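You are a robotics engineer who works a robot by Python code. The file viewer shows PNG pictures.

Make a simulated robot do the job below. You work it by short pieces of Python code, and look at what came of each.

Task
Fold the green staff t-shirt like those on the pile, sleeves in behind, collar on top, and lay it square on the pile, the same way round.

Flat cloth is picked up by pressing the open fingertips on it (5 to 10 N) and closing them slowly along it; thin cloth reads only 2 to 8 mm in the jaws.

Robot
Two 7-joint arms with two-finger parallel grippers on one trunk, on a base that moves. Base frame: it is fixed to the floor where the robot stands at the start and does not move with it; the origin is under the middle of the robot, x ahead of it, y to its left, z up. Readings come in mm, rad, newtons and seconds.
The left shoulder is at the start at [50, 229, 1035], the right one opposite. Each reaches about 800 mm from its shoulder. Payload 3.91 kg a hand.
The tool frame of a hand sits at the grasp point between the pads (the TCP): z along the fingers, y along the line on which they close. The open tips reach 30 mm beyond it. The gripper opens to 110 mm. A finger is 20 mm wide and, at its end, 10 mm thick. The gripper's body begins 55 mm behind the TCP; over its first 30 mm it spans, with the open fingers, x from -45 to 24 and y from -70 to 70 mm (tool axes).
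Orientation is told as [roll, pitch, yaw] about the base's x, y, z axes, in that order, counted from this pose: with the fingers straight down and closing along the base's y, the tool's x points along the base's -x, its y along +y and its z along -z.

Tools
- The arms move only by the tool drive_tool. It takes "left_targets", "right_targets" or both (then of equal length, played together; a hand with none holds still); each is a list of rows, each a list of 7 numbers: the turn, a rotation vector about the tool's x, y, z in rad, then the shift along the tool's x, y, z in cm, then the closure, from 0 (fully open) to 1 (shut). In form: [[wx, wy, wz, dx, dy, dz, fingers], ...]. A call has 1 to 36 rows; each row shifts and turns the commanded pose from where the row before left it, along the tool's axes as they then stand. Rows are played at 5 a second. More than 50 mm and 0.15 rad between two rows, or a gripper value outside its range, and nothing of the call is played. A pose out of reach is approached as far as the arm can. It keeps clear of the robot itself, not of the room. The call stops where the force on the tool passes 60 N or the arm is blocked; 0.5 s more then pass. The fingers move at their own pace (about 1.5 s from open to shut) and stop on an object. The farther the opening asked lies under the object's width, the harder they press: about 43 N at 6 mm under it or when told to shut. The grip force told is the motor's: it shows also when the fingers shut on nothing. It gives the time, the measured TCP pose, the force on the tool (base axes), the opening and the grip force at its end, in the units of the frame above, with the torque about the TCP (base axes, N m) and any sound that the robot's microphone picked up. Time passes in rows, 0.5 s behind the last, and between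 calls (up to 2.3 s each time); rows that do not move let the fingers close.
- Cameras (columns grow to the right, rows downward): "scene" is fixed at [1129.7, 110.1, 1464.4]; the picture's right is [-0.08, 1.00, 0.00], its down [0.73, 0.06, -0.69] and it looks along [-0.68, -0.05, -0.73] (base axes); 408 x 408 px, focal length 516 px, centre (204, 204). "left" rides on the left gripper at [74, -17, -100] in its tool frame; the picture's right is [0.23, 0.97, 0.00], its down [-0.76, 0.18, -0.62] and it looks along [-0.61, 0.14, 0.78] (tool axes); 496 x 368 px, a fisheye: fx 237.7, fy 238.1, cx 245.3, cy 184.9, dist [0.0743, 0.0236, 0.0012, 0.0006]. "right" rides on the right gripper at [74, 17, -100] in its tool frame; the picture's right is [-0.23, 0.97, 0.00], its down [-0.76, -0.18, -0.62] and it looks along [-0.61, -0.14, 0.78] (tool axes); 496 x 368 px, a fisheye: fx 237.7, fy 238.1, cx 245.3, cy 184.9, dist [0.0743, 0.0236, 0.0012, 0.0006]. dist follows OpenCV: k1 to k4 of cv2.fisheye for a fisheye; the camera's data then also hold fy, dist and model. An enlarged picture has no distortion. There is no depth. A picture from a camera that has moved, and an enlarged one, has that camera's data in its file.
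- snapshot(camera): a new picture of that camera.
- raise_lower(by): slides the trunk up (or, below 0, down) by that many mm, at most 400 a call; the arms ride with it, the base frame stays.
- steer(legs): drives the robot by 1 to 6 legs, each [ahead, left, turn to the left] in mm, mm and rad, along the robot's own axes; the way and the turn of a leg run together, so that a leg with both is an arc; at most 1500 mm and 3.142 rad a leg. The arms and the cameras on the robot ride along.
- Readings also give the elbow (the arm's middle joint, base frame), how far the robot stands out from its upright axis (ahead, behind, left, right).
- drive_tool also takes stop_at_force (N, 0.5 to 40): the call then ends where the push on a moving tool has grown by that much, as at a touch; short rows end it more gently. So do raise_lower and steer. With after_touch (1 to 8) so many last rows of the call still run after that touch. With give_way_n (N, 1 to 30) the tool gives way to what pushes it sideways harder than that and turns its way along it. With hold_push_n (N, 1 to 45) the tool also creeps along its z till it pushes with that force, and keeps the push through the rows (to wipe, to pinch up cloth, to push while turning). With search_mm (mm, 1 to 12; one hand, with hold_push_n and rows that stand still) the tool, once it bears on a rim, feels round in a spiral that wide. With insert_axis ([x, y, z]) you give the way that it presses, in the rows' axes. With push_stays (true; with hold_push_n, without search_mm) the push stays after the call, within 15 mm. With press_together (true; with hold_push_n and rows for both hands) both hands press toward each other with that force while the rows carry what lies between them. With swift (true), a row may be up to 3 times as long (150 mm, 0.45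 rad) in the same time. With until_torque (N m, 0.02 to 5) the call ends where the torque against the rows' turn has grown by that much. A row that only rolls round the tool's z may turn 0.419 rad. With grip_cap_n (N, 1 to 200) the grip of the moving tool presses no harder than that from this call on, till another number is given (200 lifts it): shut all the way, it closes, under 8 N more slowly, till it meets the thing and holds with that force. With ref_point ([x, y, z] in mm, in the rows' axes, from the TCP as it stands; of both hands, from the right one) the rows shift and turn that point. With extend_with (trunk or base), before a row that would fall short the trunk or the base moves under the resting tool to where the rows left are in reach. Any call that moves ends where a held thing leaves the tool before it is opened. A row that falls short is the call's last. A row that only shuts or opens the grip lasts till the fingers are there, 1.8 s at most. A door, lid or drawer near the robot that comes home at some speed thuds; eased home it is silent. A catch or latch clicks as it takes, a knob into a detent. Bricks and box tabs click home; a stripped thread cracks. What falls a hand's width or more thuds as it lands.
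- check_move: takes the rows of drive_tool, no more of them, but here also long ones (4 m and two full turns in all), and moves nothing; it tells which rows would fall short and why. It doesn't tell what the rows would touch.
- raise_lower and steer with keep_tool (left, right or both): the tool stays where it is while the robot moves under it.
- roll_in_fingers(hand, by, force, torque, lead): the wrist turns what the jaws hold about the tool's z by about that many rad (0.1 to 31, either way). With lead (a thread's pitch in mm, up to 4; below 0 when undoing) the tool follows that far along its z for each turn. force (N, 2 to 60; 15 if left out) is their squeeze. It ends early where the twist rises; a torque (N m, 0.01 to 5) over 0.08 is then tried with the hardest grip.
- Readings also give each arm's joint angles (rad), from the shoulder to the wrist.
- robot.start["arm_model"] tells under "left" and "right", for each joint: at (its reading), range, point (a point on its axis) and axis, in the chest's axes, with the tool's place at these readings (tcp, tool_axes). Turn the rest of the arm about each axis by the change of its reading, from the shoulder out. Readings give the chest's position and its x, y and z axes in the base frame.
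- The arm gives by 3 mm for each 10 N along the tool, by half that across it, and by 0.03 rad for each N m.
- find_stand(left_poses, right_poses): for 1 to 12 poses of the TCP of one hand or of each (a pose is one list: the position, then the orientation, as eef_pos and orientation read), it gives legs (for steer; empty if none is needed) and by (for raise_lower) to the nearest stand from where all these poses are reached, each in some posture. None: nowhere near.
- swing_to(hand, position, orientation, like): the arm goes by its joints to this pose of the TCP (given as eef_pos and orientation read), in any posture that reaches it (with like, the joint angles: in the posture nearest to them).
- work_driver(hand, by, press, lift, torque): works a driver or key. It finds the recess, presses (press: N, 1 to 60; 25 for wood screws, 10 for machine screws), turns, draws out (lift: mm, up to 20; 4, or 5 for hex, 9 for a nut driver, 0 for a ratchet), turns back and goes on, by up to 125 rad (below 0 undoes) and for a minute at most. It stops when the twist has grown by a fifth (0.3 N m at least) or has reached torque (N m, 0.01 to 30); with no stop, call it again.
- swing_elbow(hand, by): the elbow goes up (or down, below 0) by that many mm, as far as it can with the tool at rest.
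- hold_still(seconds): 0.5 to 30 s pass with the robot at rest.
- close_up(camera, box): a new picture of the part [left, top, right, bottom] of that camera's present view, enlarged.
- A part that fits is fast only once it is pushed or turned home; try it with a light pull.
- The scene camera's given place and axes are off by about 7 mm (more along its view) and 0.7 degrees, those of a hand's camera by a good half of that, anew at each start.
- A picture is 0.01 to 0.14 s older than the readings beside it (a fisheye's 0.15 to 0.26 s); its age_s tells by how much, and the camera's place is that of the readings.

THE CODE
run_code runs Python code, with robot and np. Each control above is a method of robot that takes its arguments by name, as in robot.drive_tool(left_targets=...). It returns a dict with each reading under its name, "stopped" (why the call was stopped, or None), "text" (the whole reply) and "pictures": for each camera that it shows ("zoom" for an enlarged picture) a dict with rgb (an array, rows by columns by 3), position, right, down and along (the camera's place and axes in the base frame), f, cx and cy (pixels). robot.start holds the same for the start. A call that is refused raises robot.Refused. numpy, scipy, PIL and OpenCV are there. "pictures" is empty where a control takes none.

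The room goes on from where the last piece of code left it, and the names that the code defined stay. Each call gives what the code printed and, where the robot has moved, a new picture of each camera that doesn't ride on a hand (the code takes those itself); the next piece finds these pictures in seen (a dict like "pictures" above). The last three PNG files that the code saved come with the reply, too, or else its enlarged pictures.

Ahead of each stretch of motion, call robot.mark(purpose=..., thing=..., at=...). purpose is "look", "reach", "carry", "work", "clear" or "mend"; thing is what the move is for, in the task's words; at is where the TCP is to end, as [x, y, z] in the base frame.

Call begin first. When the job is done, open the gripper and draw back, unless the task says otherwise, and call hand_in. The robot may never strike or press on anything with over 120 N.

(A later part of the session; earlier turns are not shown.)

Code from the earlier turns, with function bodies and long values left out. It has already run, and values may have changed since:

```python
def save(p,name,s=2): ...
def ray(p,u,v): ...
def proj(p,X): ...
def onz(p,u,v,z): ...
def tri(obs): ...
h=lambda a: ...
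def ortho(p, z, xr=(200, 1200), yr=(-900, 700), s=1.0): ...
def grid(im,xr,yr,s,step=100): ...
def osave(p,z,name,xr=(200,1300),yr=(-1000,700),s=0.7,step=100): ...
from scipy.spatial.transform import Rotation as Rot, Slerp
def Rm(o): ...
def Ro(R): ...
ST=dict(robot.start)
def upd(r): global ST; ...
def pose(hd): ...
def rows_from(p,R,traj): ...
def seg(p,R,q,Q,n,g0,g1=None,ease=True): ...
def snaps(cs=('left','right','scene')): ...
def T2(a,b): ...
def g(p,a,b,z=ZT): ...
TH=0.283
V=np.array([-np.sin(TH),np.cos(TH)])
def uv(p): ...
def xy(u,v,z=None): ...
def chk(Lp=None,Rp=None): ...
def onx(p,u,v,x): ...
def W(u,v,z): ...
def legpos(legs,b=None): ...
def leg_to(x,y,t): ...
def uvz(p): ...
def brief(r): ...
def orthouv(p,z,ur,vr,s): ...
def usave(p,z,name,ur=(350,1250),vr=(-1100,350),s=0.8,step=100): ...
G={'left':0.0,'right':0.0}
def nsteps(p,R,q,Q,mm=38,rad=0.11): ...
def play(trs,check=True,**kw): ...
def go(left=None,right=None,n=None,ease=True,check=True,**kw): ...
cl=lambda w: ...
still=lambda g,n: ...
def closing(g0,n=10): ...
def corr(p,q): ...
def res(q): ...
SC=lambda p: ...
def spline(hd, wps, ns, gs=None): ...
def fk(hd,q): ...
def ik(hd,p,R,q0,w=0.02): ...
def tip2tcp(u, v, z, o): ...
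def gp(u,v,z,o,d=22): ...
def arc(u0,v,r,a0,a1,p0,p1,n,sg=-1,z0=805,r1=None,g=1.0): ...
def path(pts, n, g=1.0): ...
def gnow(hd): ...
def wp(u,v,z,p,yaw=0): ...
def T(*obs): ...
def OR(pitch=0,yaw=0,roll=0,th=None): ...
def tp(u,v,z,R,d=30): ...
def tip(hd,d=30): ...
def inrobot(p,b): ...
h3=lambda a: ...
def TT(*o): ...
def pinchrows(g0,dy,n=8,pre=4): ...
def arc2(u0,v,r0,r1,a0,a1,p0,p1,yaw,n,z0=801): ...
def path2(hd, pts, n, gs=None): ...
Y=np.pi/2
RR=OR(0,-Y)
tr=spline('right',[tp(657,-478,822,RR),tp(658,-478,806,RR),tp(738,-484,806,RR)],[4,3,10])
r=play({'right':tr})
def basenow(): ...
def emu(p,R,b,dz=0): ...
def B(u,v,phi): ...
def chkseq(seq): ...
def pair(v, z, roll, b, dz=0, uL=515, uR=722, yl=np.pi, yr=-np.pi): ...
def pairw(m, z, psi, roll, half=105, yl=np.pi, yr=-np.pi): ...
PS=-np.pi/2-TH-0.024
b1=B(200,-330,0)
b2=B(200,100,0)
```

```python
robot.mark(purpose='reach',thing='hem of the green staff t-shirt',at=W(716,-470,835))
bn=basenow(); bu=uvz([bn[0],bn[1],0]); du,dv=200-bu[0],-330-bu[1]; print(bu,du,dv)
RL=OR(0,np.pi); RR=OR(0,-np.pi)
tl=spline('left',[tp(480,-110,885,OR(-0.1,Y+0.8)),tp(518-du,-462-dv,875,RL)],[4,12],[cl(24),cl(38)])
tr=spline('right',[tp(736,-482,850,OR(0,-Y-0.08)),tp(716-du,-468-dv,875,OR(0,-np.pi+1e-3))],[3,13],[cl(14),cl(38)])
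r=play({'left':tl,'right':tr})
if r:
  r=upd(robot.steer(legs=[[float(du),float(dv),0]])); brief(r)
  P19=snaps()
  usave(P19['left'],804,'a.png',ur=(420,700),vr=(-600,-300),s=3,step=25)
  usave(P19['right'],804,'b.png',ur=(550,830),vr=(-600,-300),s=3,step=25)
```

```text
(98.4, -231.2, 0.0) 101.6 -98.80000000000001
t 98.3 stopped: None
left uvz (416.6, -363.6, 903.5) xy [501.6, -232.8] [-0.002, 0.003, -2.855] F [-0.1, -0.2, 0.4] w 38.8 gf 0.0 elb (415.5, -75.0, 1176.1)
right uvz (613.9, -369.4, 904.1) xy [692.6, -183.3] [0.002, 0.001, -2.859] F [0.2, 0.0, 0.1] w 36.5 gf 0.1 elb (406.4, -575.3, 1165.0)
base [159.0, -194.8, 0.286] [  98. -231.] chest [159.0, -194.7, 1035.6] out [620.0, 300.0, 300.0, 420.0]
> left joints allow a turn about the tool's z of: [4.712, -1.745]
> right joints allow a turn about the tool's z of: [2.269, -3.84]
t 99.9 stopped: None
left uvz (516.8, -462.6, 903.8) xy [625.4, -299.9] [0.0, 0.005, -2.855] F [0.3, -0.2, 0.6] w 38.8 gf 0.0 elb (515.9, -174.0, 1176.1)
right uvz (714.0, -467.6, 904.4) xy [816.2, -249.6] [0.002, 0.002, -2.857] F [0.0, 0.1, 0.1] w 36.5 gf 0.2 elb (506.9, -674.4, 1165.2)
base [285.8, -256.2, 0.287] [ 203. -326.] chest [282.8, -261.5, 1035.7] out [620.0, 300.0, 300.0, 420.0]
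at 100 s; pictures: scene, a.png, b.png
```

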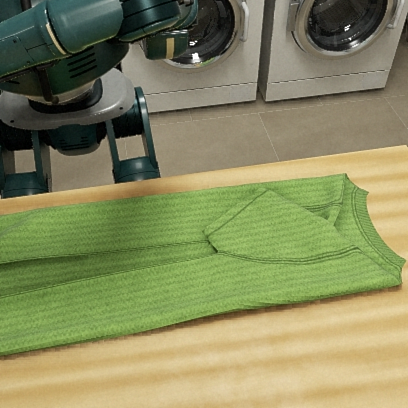

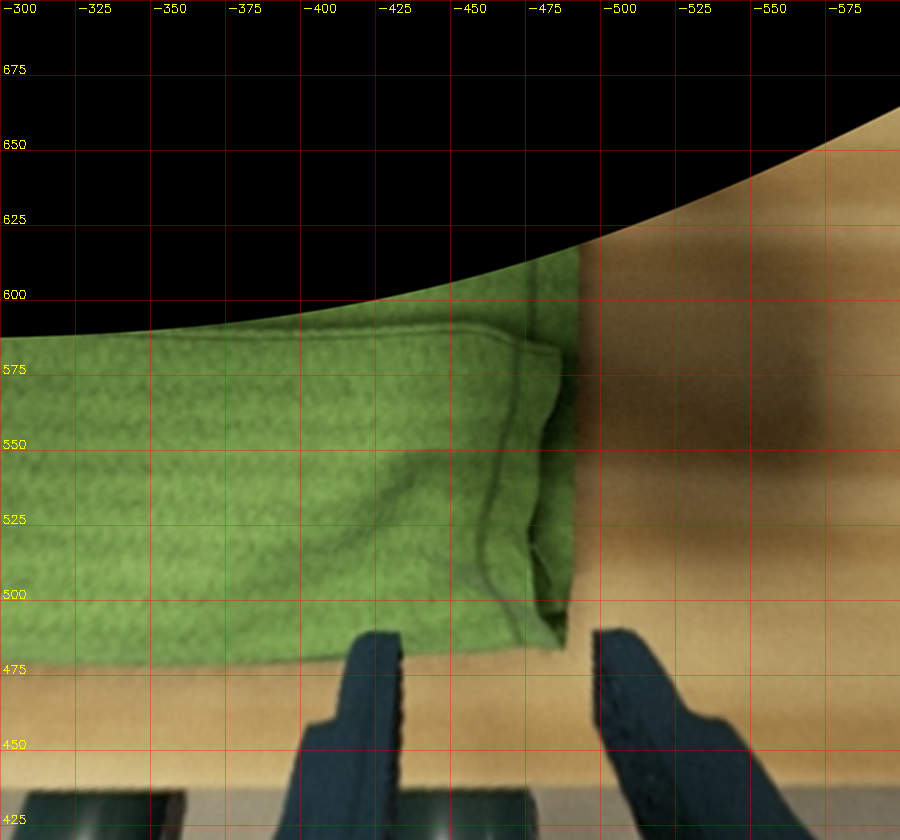

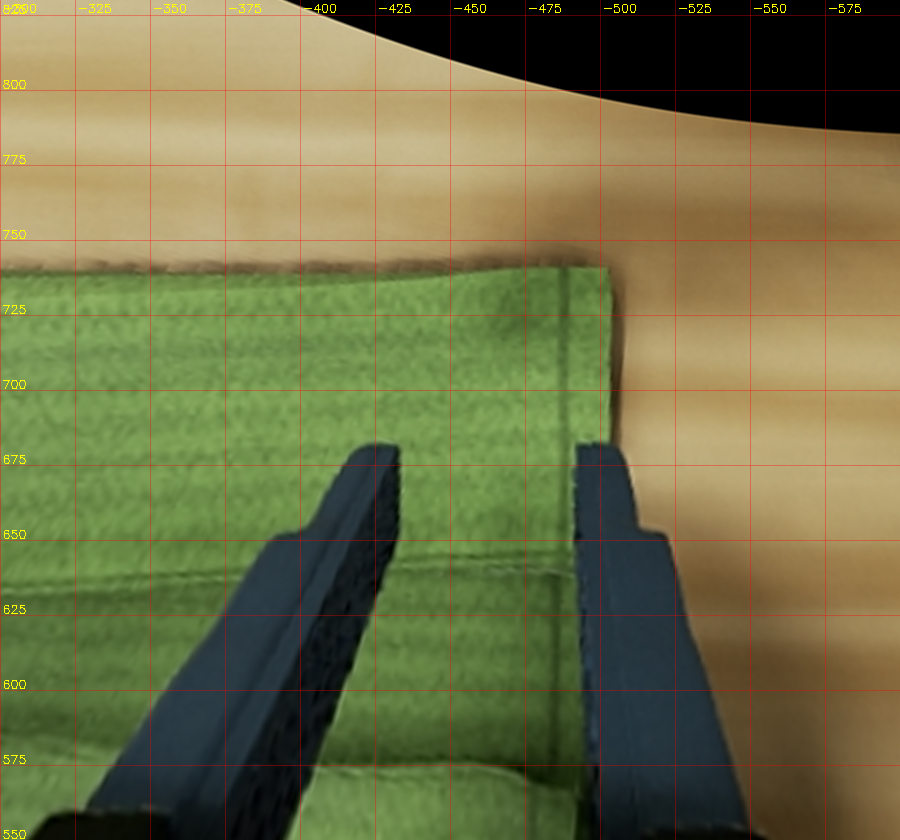

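```python
r=go(left=(tp(524,-455,811,RL)[0],RL,cl(38)),right=(tp(710,-471,811,RR)[0],RR,cl(37)),n=4)
if r:
  robot.mark(purpose='work',thing='pinch the hem of the green staff t-shirt',at=W(710,-455,832))
  r=upd(robot.drive_tool(left_targets=pinchrows(cl(38),-15,pre=6),right_targets=pinchrows(cl(37),-15,pre=6),hold_push_n=8)); brief(r)
  G['left']=G['right']=1.0
  Zl=robot.close_up(camera='left',box=[150,50,350,250])['pictures']['zoom']; save(Zl,'a.png')
  Zr=robot.close_up(camera='right',box=[160,50,360,250])['pictures']['zoom']; save(Zr,'b.png')
```

```text
t 101.7 stopped: None
left uvz (524.3, -455.8, 840.3) xy [630.7, -291.3] [0.0, 0.0, -2.859] F [0.2, -0.2, 0.3] w 38.0 gf 1.2 elb (528.2, -178.5, 1147.2)
right uvz (710.4, -471.7, 840.7) xy [813.9, -254.6] [0.002, 0.002, -2.857] F [0.1, 0.1, 0.0] w 36.5 gf 0.0 elb (517.6, -676.7, 1138.0)
base [286.2, -256.4, 0.287] [ 203. -326.] chest [283.2, -262.0, 1035.5] out [610.0, 300.0, 300.0, 420.0]
> left joints allow a turn about the tool's z of: [4.712, -1.571]
> right joints allow a turn about the tool's z of: [2.269, -3.84]
t 105.1 stopped: None
left uvz (524.0, -441.9, 832.3) xy [626.5, -278.0] [0.005, 0.004, -2.857] F [0.7, -2.8, 8.4] w 3.6 gf 8.3 elb (531.5, -166.9, 1146.1)
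right uvz (711.2, -456.6, 832.7) xy [810.4, -239.8] [0.005, 0.009, -2.86] F [0.8, -2.3, 8.3] w 2.7 gf 7.5 elb (524.4, -664.1, 1133.0)
base [286.2, -256.4, 0.287] [ 203. -326.] chest [282.5, -262.4, 1035.9] out [610.0, 300.0, 300.0, 410.0]
> left joints allow a turn about the tool's z of: [4.712, -1.571]
> right joints allow a turn about the tool's z of: [2.269, -3.84]
at 105 s; pictures: scene, a.png, b.png
```

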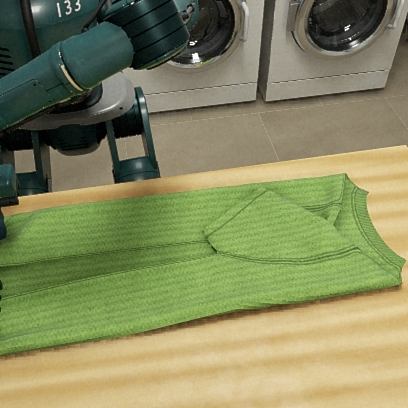

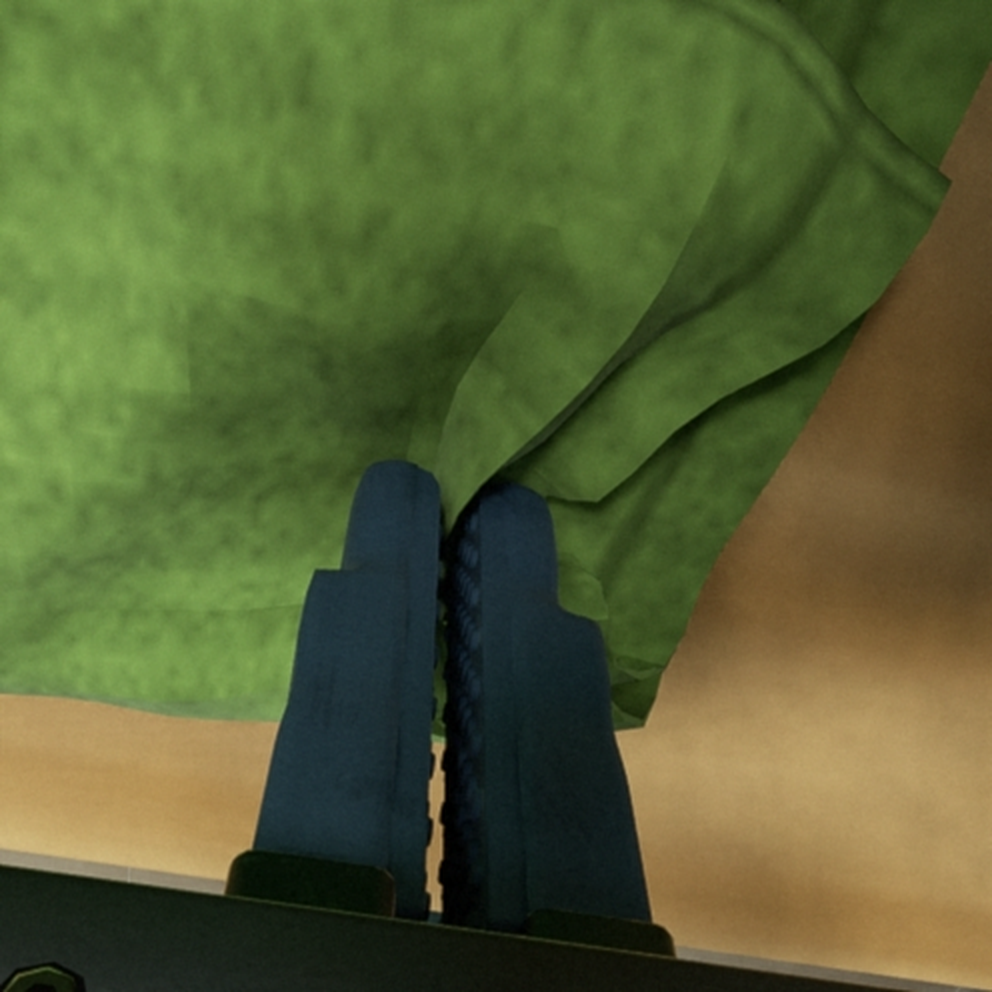

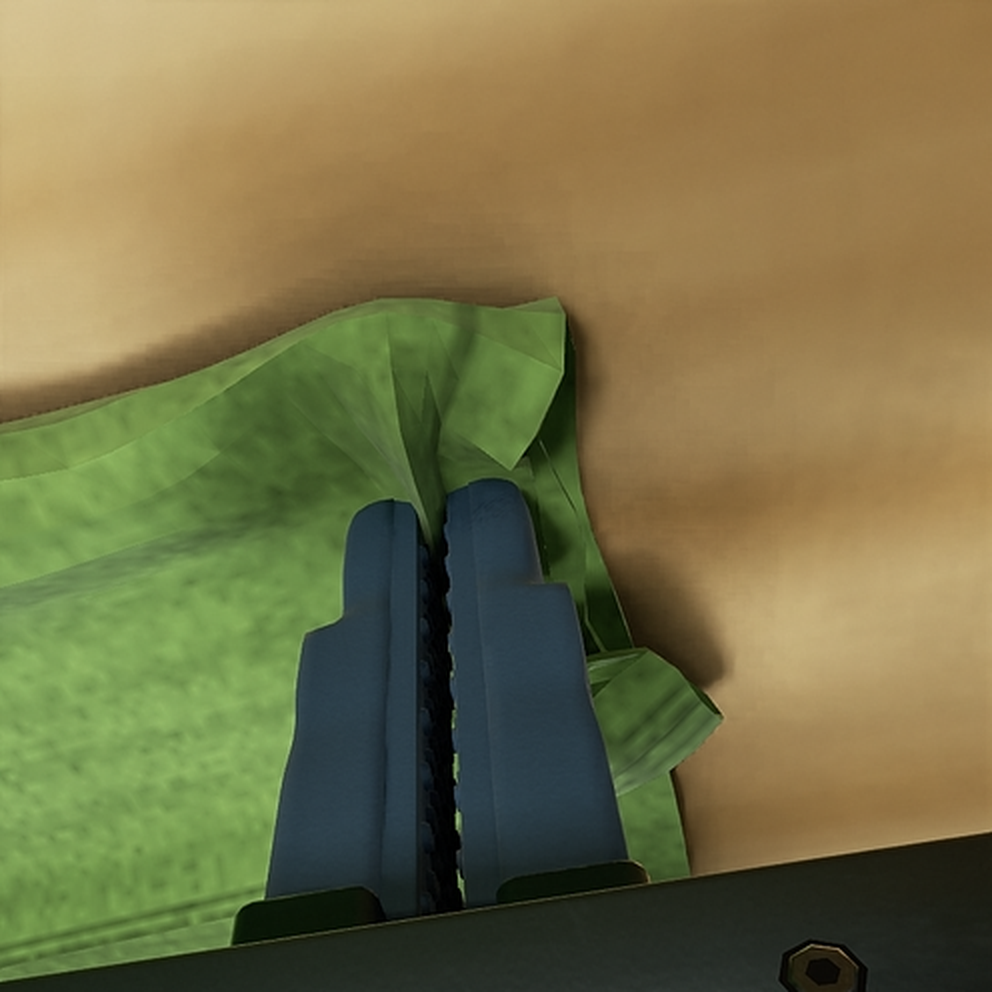

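```python
robot.mark(purpose='work',thing='fold the hem of the green staff t-shirt up to the shoulders',at=W(714,106,850))
tl=spline('left',[tp(522,-432,850,RL)],[4]); tr=spline('right',[tp(713,-447,850,RR)],[4])
r=play({'left':tl,'right':tr})
if r:
  P20=snaps()
  save(P20['left'],'a.png'); save(P20['right'],'b.png')
  save(robot.close_up(camera='scene',box=[0,180,180,360])['pictures']['zoom'],'c.png')
```

```text
t 106.4 stopped: None
left uvz (522.3, -429.9, 876.6) xy [621.6, -266.9] [-0.004, -0.007, -2.864] F [0.1, -0.3, 0.2] w 3.2 gf 6.6 elb (525.7, -147.6, 1169.0)
right uvz (712.8, -446.7, 875.6) xy [809.2, -229.9] [-0.005, -0.009, -2.859] F [0.0, 0.0, -0.1] w 2.7 gf 7.5 elb (520.1, -661.5, 1148.9)
base [286.2, -256.4, 0.287] [ 203. -326.] chest [283.6, -262.2, 1035.7] out [620.0, 300.0, 300.0, 400.0]
> left joints allow a turn about the tool's z of: [4.712, -1.745]
> right joints allow a turn about the tool's z of: [2.269, -3.84]
at 106 s; pictures: scene, a.png, b.png, c.png
```

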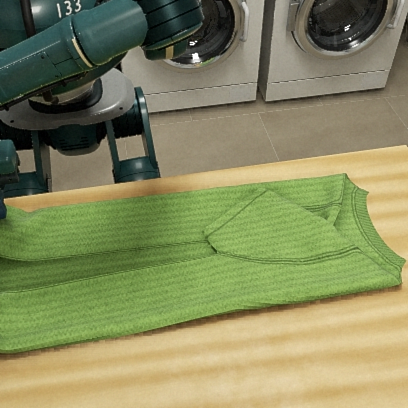

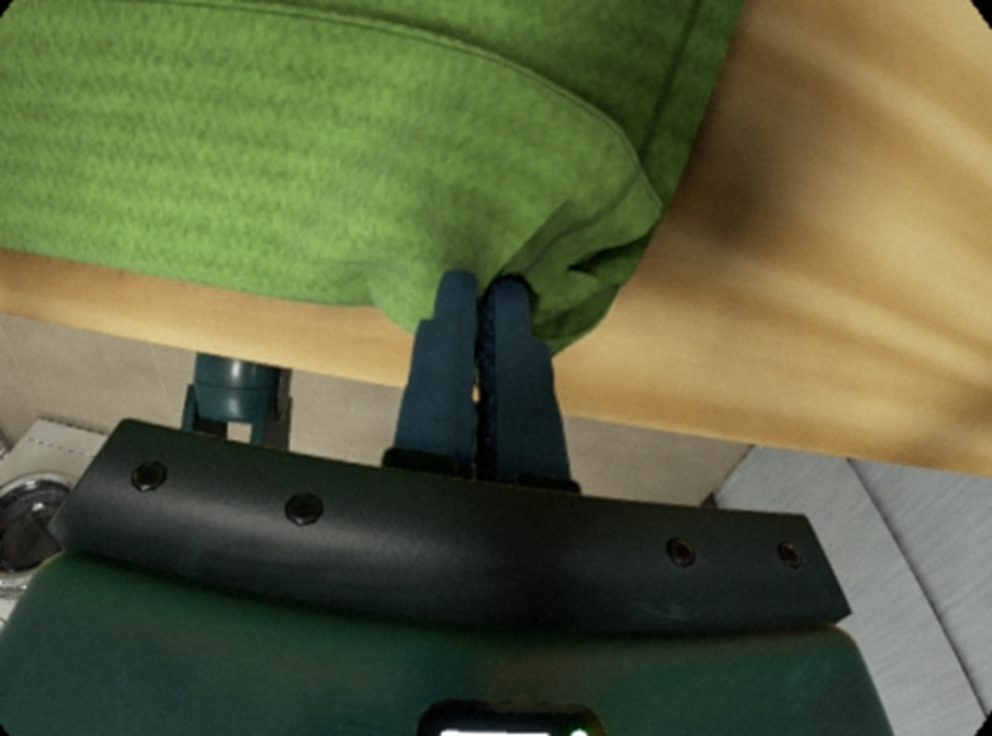

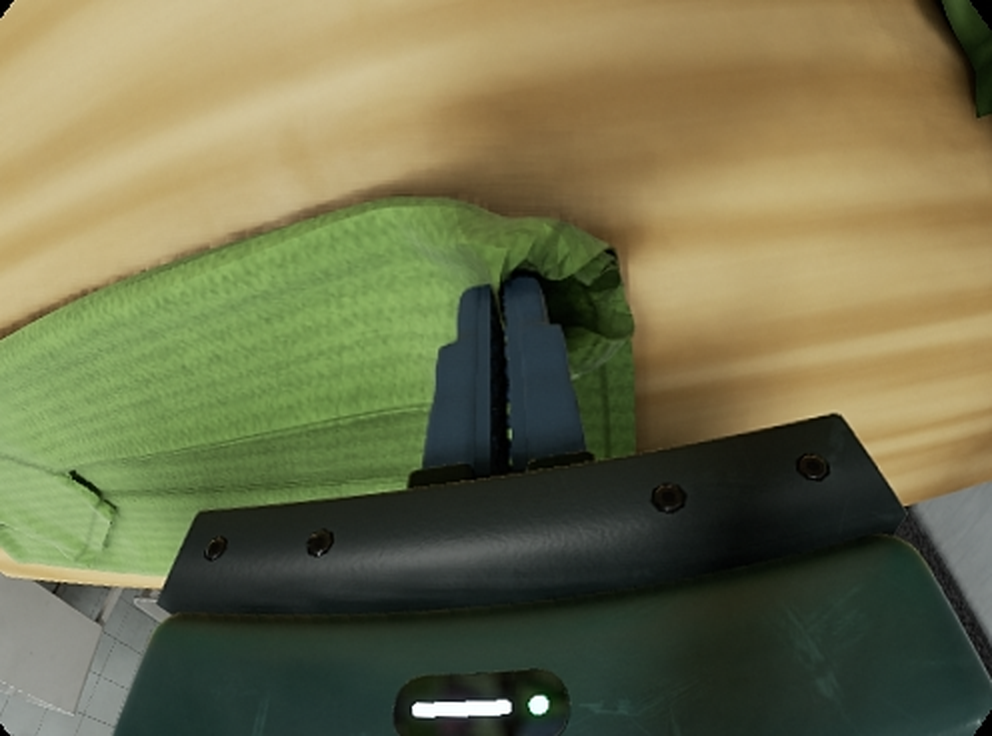

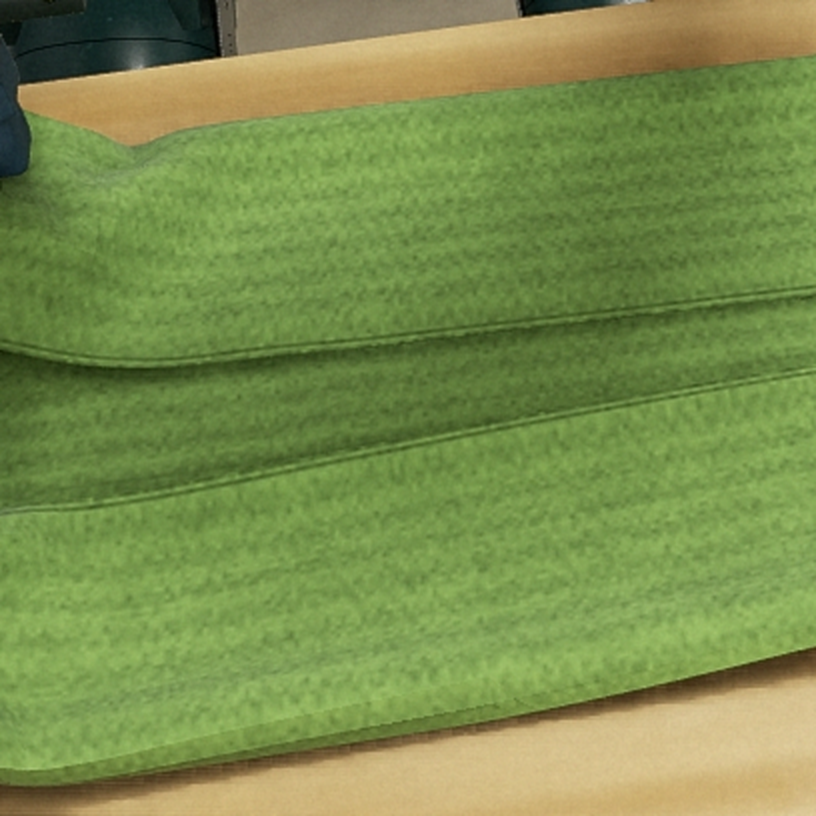

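```python
robot.mark(purpose='mend',thing='hem of the green staff t-shirt, pinched too shallow',at=W(710,-457,833))
tl=spline('left',[tp(524,-441,804.5,RL),tp(524,-456,804.5,RL),tp(524,-456,804.5,RL),tp(524,-444,835,RL)],[4,6,2,3],[1,cl(38),cl(38),cl(38)])
tr=spline('right',[tp(711,-456,805,RR),tp(711,-472,805,RR),tp(711,-472,805,RR),tp(711,-458,835,RR)],[4,6,2,3],[1,cl(38),cl(38),cl(38)])
tl+=[(tl[-1][0],tl[-1][1],cl(66))]; tr+=[(tr[-1][0],tr[-1][1],cl(66))]
r=play({'left':tl,'right':tr})
if r:
  P21=snaps()
  usave(P21['left'],806,'a.png',ur=(420,640),vr=(-560,-320),s=3.5,step=25)
  usave(P21['right'],806,'b.png',ur=(580,800),vr=(-560,-320),s=3.5,step=25)
  usave(SC(P21['scene']),805,'c.png',ur=(420,920),vr=(-470,230),s=1.5,step=50)
```

```text
t 110.1 stopped: None
left uvz (524.8, -444.5, 864.8) xy [628.1, -280.3] [-0.002, 0.002, -2.856] F [0.2, -0.5, 0.4] w 65.9 gf 0.0 elb (526.4, -163.5, 1160.1)
right uvz (710.8, -458.5, 865.2) xy [810.6, -241.8] [-0.003, -0.002, -2.859] F [0.0, 0.1, 0.0] w 65.7 gf 0.0 elb (518.1, -671.5, 1144.1)
base [286.2, -256.4, 0.287] [ 203. -326.] chest [283.5, -262.2, 1035.7] out [610.0, 300.0, 300.0, 410.0]
> left joints allow a turn about the tool's z of: [4.712, -1.571]
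> right joints allow a turn about the tool's z of: [2.269, -3.84]
at 110 s; pictures: scene, a.png, b.png, c.png
```

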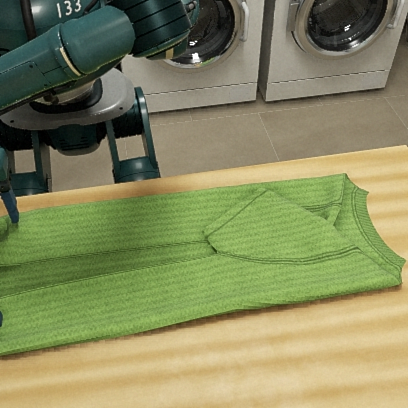

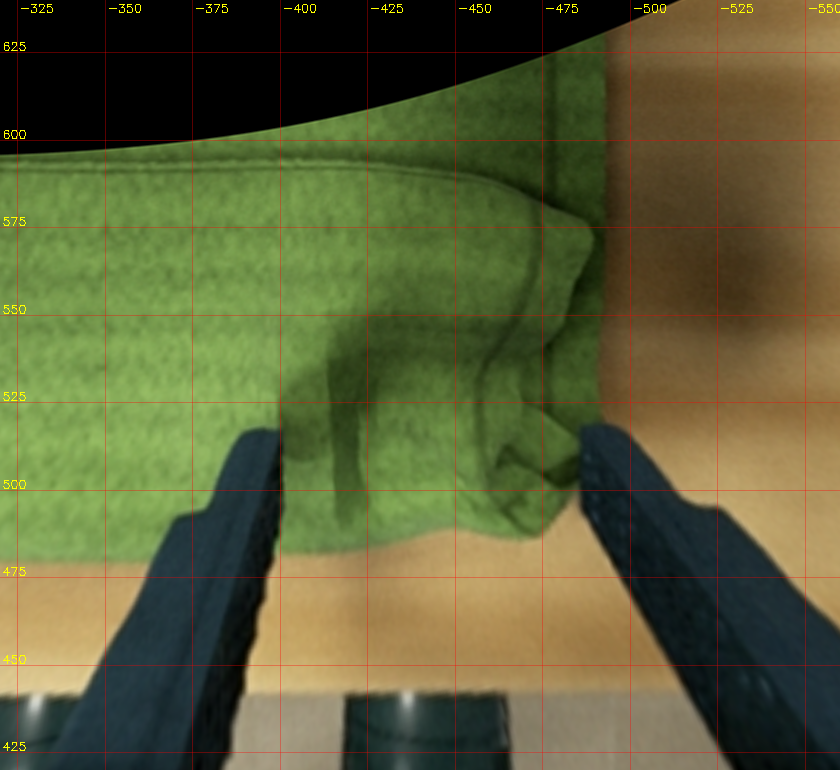

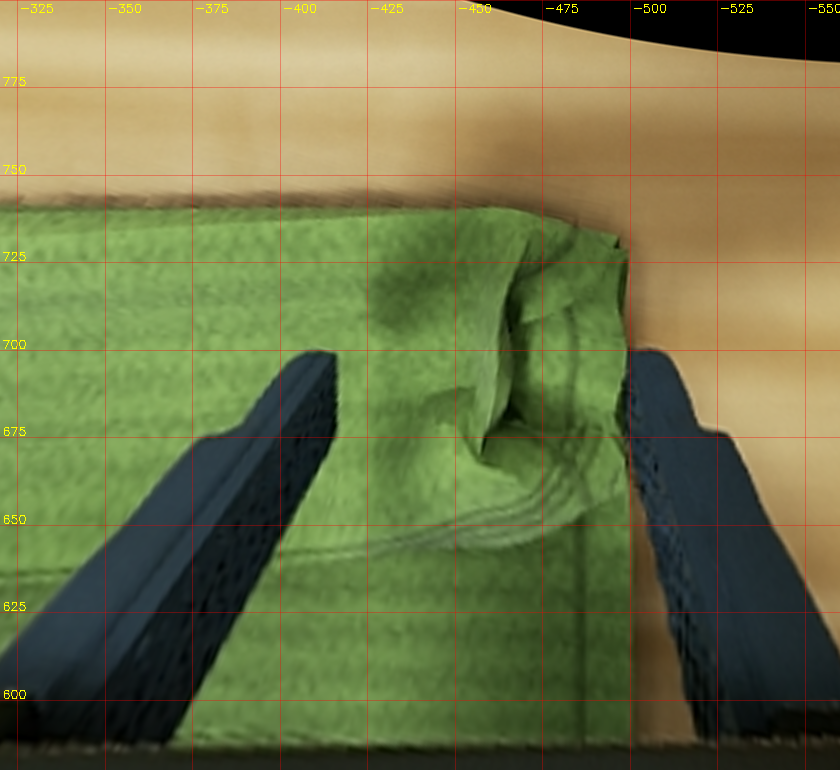

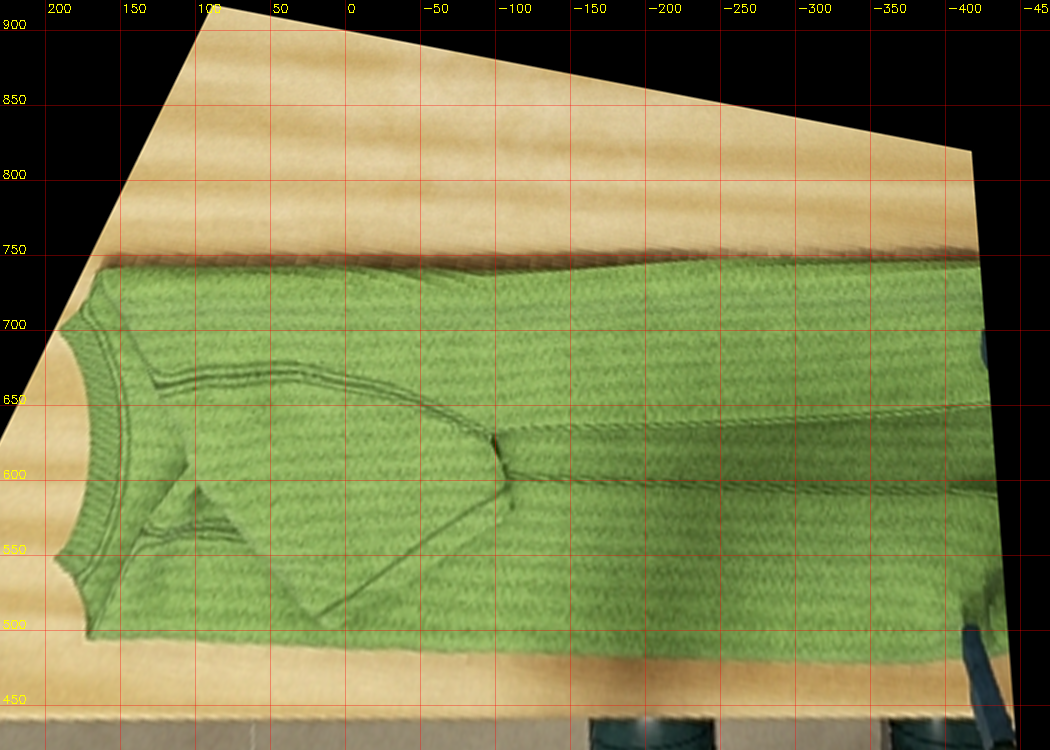

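```python
def pinch2(w0,dy,pre=6,step=7.0):
    ws=list(np.linspace(w0,12,int(round((w0-12)/step))+1)[1:])+[0]
    rows=still(cl(w0),pre); last=w0
    for w in ws:
        we=max(w,6); rows.append([0,0,0,0,float(np.sign(dy)*(last-we)/2/10),0,float(cl(w))]); last=we
    return rows+still(1,2)
r=go(left=(tp(515,-441,811,RL)[0],RL,cl(66)),right=(tp(716,-452,811,RR)[0],RR,cl(66)),n=2)
if r:
  robot.mark(purpose='work',thing='pinch the hem of the green staff t-shirt',at=W(716,-422,832))
  r=upd(robot.drive_tool(left_targets=pinch2(66,-1,step=6.5),right_targets=pinch2(66,-1,step=6.5),hold_push_n=9)); brief(r)
  G['left']=G['right']=1.0
  Zl=robot.close_up(camera='left',box=[130,30,370,270])['pictures']['zoom']; save(Zl,'a.png')
  Zr=robot.close_up(camera='right',box=[140,30,380,270])['pictures']['zoom']; save(Zr,'b.png')
```

```text
t 111.1 stopped: None
left uvz (514.6, -440.9, 840.4) xy [617.3, -279.7] [-0.002, 0.002, -2.856] F [0.3, -0.4, 0.7] w 65.9 gf 0.0 elb (529.2, -167.7, 1152.1)
right uvz (716.1, -451.9, 840.2) xy [813.8, -234.0] [0.005, 0.002, -2.859] F [-0.2, 0.1, -0.1] w 65.7 gf 0.1 elb (525.7, -659.2, 1134.8)
base [286.2, -256.4, 0.287] [ 203. -326.] chest [283.4, -261.9, 1035.0] out [620.0, 300.0, 300.0, 400.0]
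> left joints allow a turn about the tool's z of: [4.712, -1.571]
> right joints allow a turn about the tool's z of: [2.269, -3.84]
t 114.8 stopped: None
left uvz (514.4, -412.4, 831.4) xy [609.1, -252.4] [0.007, 0.002, -2.854] F [1.0, -3.0, 9.6] w 8.0 gf 28.6 elb (533.6, -141.6, 1154.0)
right uvz (716.5, -422.3, 832.6) xy [805.9, -205.4] [0.007, 0.004, -2.864] F [0.4, -2.8, 8.9] w 6.8 gf 37.0 elb (535.8, -635.8, 1128.1)
base [286.2, -256.4, 0.287] [ 203. -326.] chest [282.4, -262.1, 1034.9] out [620.0, 300.0, 300.0, 380.0]
> left joints allow a turn about the tool's z of: [4.712, -1.571]
> right joints allow a turn about the tool's z of: [2.269, -4.014]
at 115 s; pictures: scene, a.png, b.png
```

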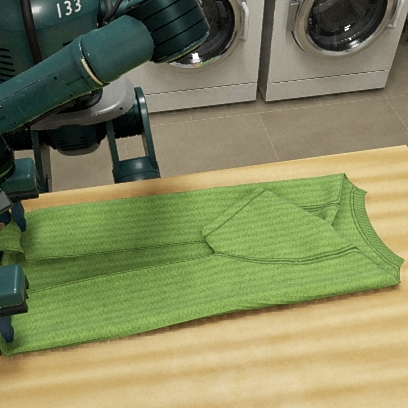

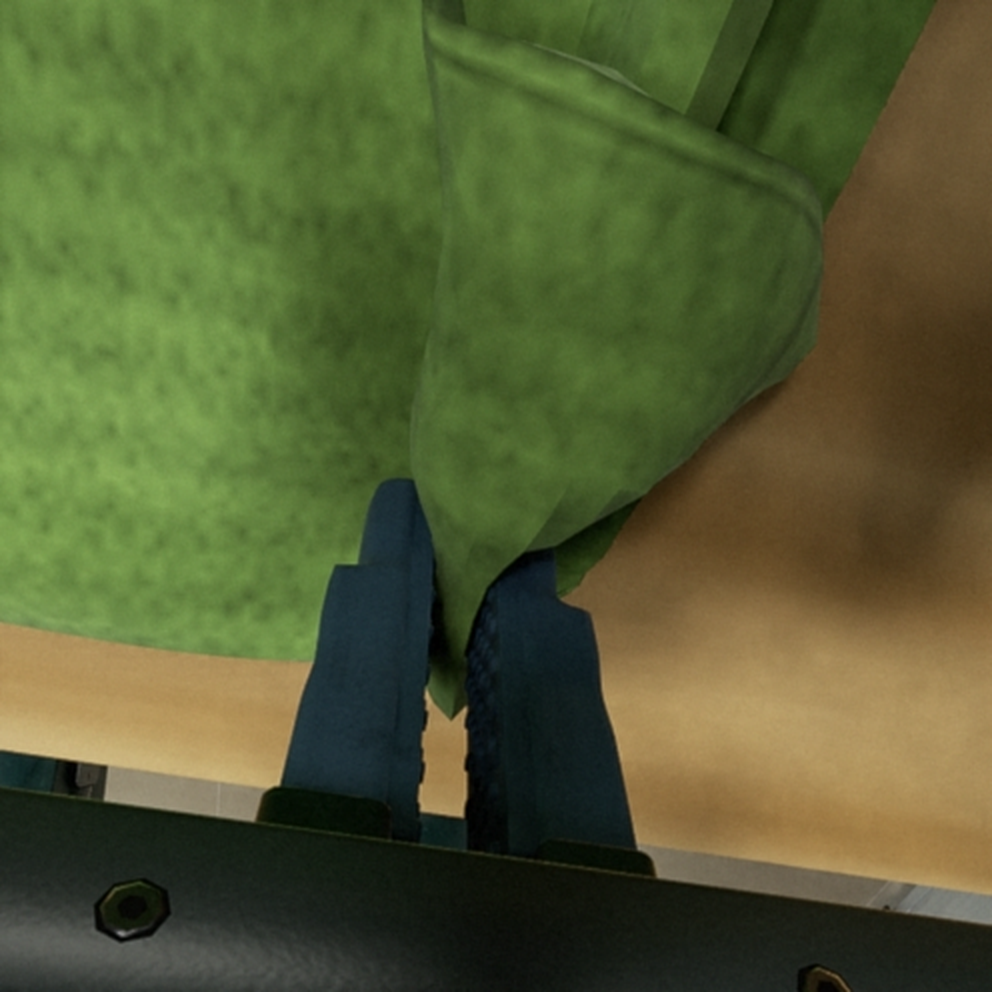

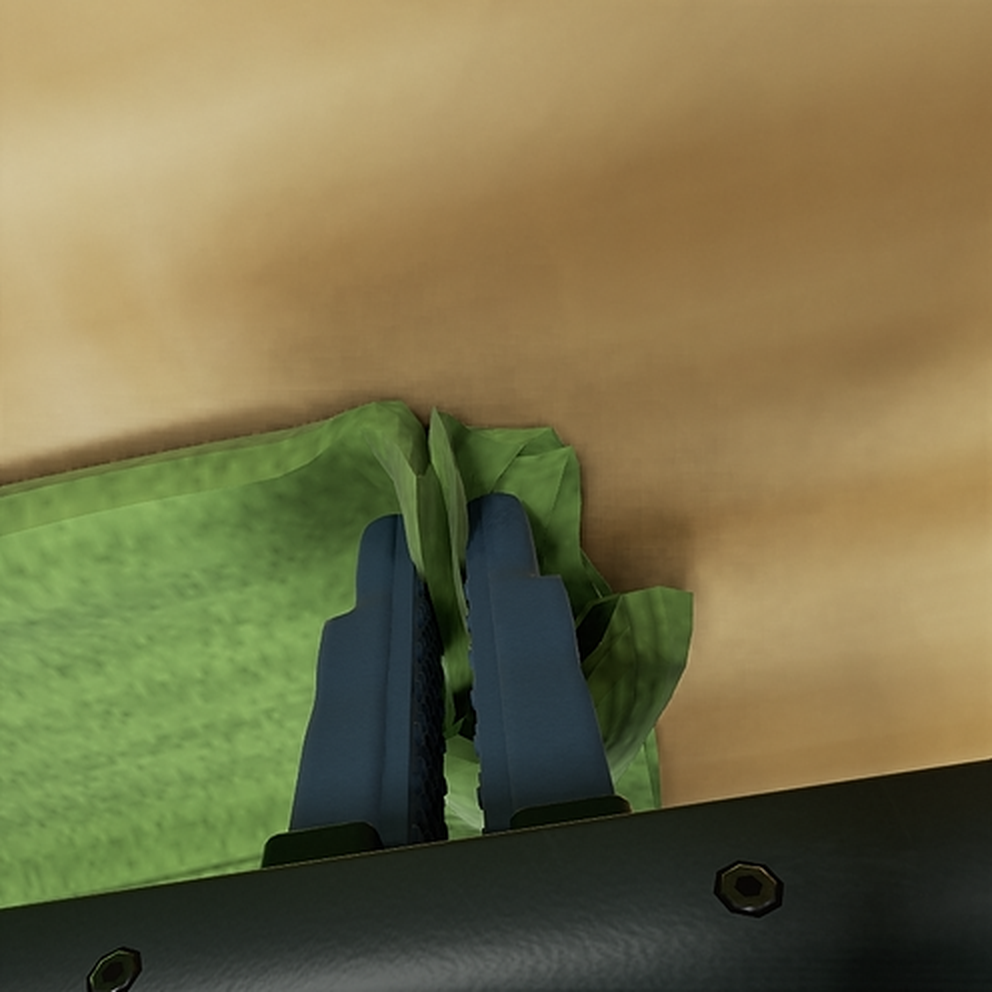

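```python
robot.mark(purpose='work',thing='fold the hem of the green staff t-shirt up to the shoulders',at=W(720,55,855))
tl=spline('left',[tp(514,-400,860,RL),tp(515,-345,955,OR(0,np.pi,-0.1))],[3,5]); tr=spline('right',[tp(718,-409,860,RR),tp(720,-350,955,OR(0,-np.pi,-0.1))],[3,5])
r=play({'left':tl,'right':tr})
if r:
  P22=snaps()
  save(P22['left'],'a.png'); save(P22['right'],'b.png'); save(P22['scene'],'c.png')
```

```text
t 117.0 stopped: None
left uvz (515.6, -341.4, 982.0) xy [590.4, -183.8] [0.089, -0.005, -2.859] F [0.7, -0.2, -0.1] w 7.8 gf 28.1 elb (495.1, -27.5, 1209.2)
right uvz (719.5, -346.8, 981.4) xy [787.7, -132.1] [0.096, -0.005, -2.852] F [-0.5, 0.2, -0.1] w 6.8 gf 37.3 elb (522.6, -555.1, 1180.9)
base [286.2, -256.4, 0.287] [ 203. -326.] chest [283.3, -262.0, 1035.0] out [620.0, 300.0, 360.0, 300.0]
> left joints allow a turn about the tool's z of: [4.712, -2.269]
> right joints allow a turn about the tool's z of: [2.269, -4.014]
at 117 s; pictures: scene, a.png, b.png, c.png
```

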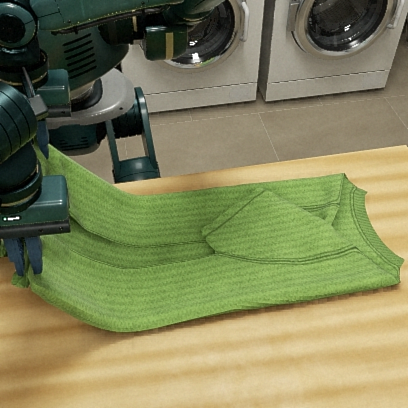

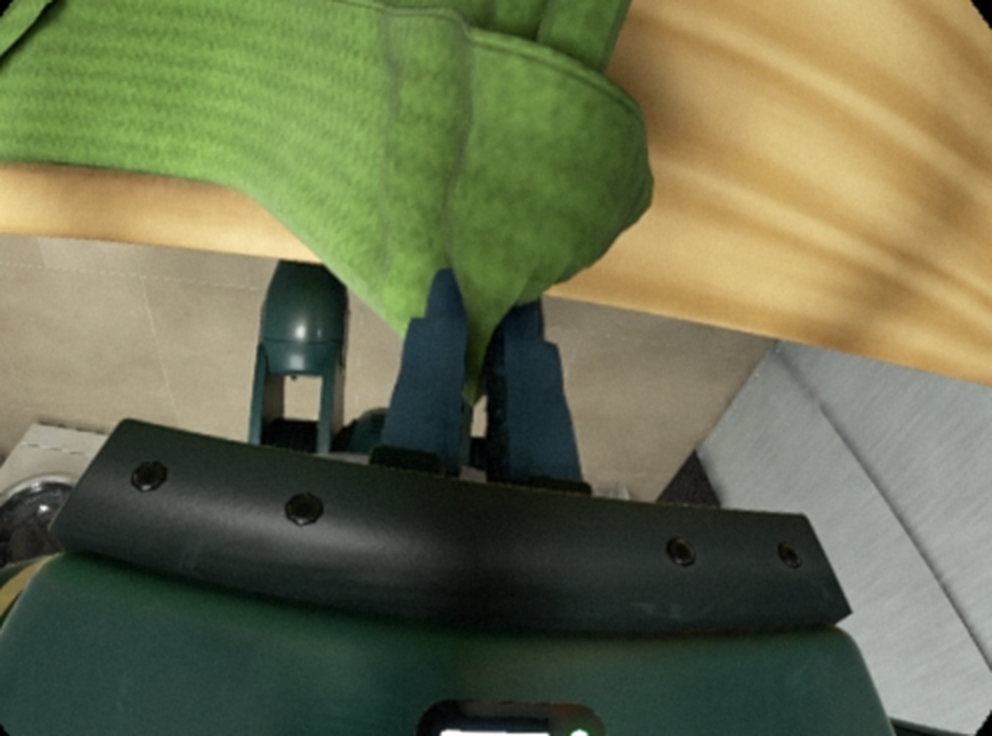

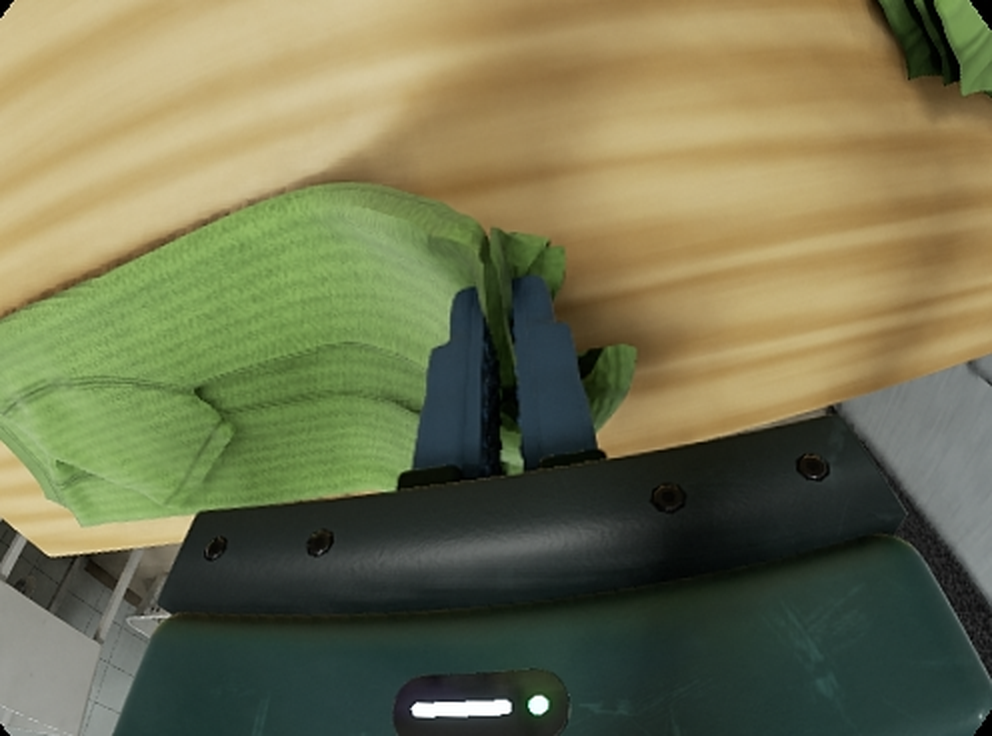

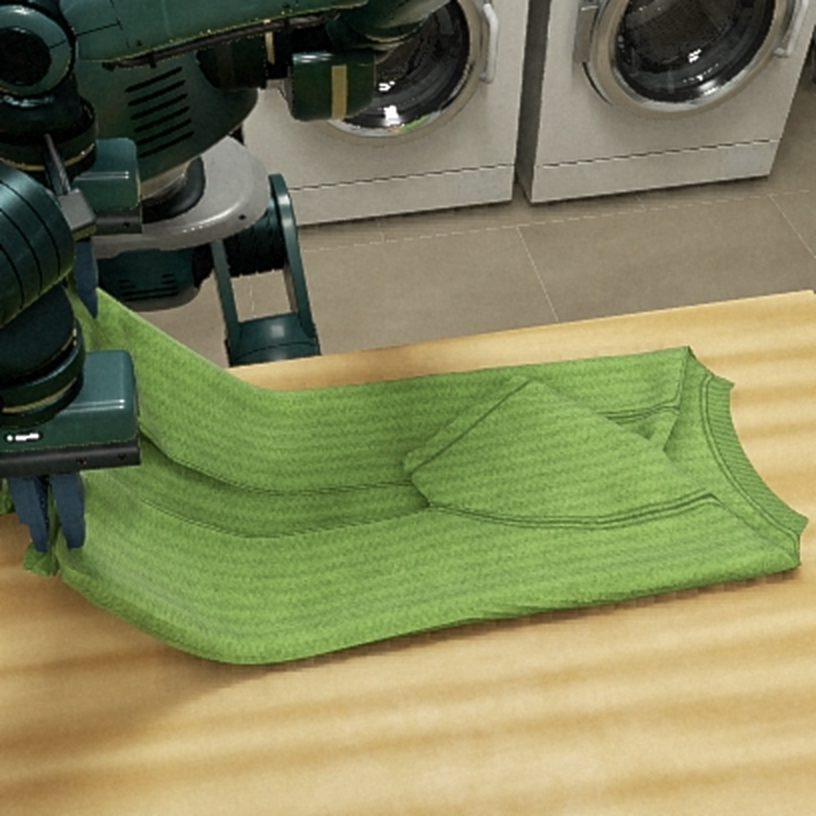

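```python
bn=basenow(); bA=bn; bB=B(225,-15,0)
seq=[pair(-290,995,0,bA),pair(-235,1018,0.08,bA),pair(-235,1018,0.08,bB),pair(-130,1025,-0.1,bB),pair(-20,965,-0.3,bB),pair(55,830,-0.4,bB,uL=520,uR=724),pair(60,830,0,bB,uL=520,uR=724),pair(165,830,0,bB,uL=520,uR=724),pair(-170,870,0,bB),pair(-170,803,0,bB)]
print(chkseq(seq))
```

```text
left hand would fall short: row 3 (row 3: the arm would meet the robot's body; short by 42.0 mm and 0.0 rad; another posture of the arm reaches the last pose; with extend_with the robot looks for a place from which the rows are in reach)
right hand would fall short: row 8 (row 8: joint 2 at its end (1 is at the shoulder); short by 20.0 mm and 0.0 rad; another posture of the arm reaches the last pose; with extend_with the robot looks for a place from which the rows are in reach)
at 118 s; pictures: scene
```

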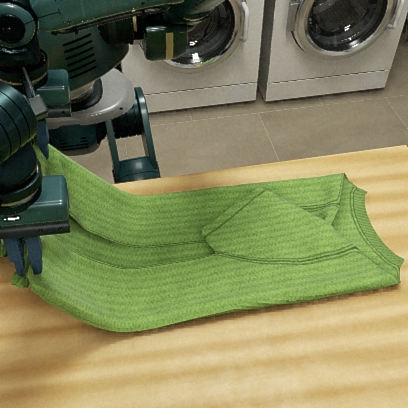

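```python
bB=B(199,-330+290,0)
seq=[pair(-315,985,-0.1,bA),pair(-25,985,-0.1,bB),pair(30,910,-0.2,bB,uL=520,uR=724),pair(55,830,-0.2,bB,uL=520,uR=724),pair(60,830,0,bB,uL=520,uR=724),pair(175,830,0.35,bB,uL=520,uR=724),pair(175,880,0.35,bB,uL=520,uR=724),pair(-170,870,0,bB),pair(-170,803,0,bB)]
print(chkseq(seq))
```

```text
every row is in reach
at 118 s; pictures: scene
```

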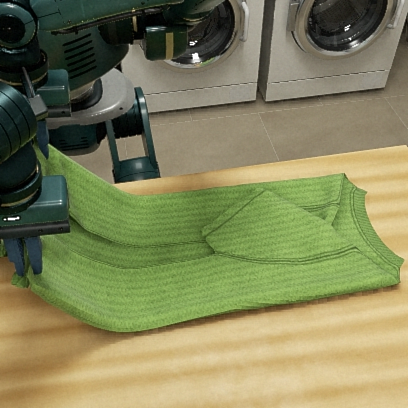

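```python
def pl(v,z,roll,uL,uR,dv=0): return tp(uL,v,z,OR(0,np.pi,roll)),tp(uR,v+dv,z,OR(0,-np.pi,roll))
a=pl(-312,988,-0.1,516,721,-3)
r=play({'left':spline('left',[a[0]],[2]),'right':spline('right',[a[1]],[2])})
r=upd(robot.steer(legs=[[0,285,0]])); brief(r)
P23=snaps()
save(P23['left'],'a.png'); save(P23['right'],'b.png'); save(P23['scene'],'c.png')
```

```text
t 119.0 stopped: None
left uvz (516.2, -308.3, 1017.8) xy [581.8, -151.9] [0.108, 0.004, -2.861] F [0.6, -0.9, 0.0] w 7.8 gf 28.1 elb (477.0, 10.3, 1213.1)
right uvz (720.2, -312.1, 1017.7) xy [778.7, -98.6] [0.096, 0.002, -2.854] F [0.3, 0.0, -0.7] w 6.8 gf 36.6 elb (517.4, -516.0, 1184.9)
base [286.2, -256.4, 0.287] [ 203. -326.] chest [283.4, -262.0, 1035.0] out [620.0, 300.0, 400.0, 300.0]
> left joints allow a turn about the tool's z of: [4.712, -2.269]
> right joints allow a turn about the tool's z of: [2.269, -3.84]
t 122.3 stopped: None
left uvz (516.1, -24.9, 1017.0) xy [502.5, 120.2] [0.106, 0.002, -2.859] F [0.6, -0.4, 0.4] w 7.8 gf 27.2 elb (477.0, 293.7, 1213.0)
right uvz (720.6, -28.4, 1017.2) xy [699.9, 174.0] [0.101, 0.0, -2.855] F [-0.3, -0.1, 0.0] w 6.8 gf 37.0 elb (517.3, -230.7, 1184.9)
base [205.3, 8.7, 0.285] [200. -49.] chest [204.3, 10.1, 1034.8] out [620.0, 300.0, 400.0, 300.0]
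at 123 s; pictures: scene, a.png, b.png, c.png
```

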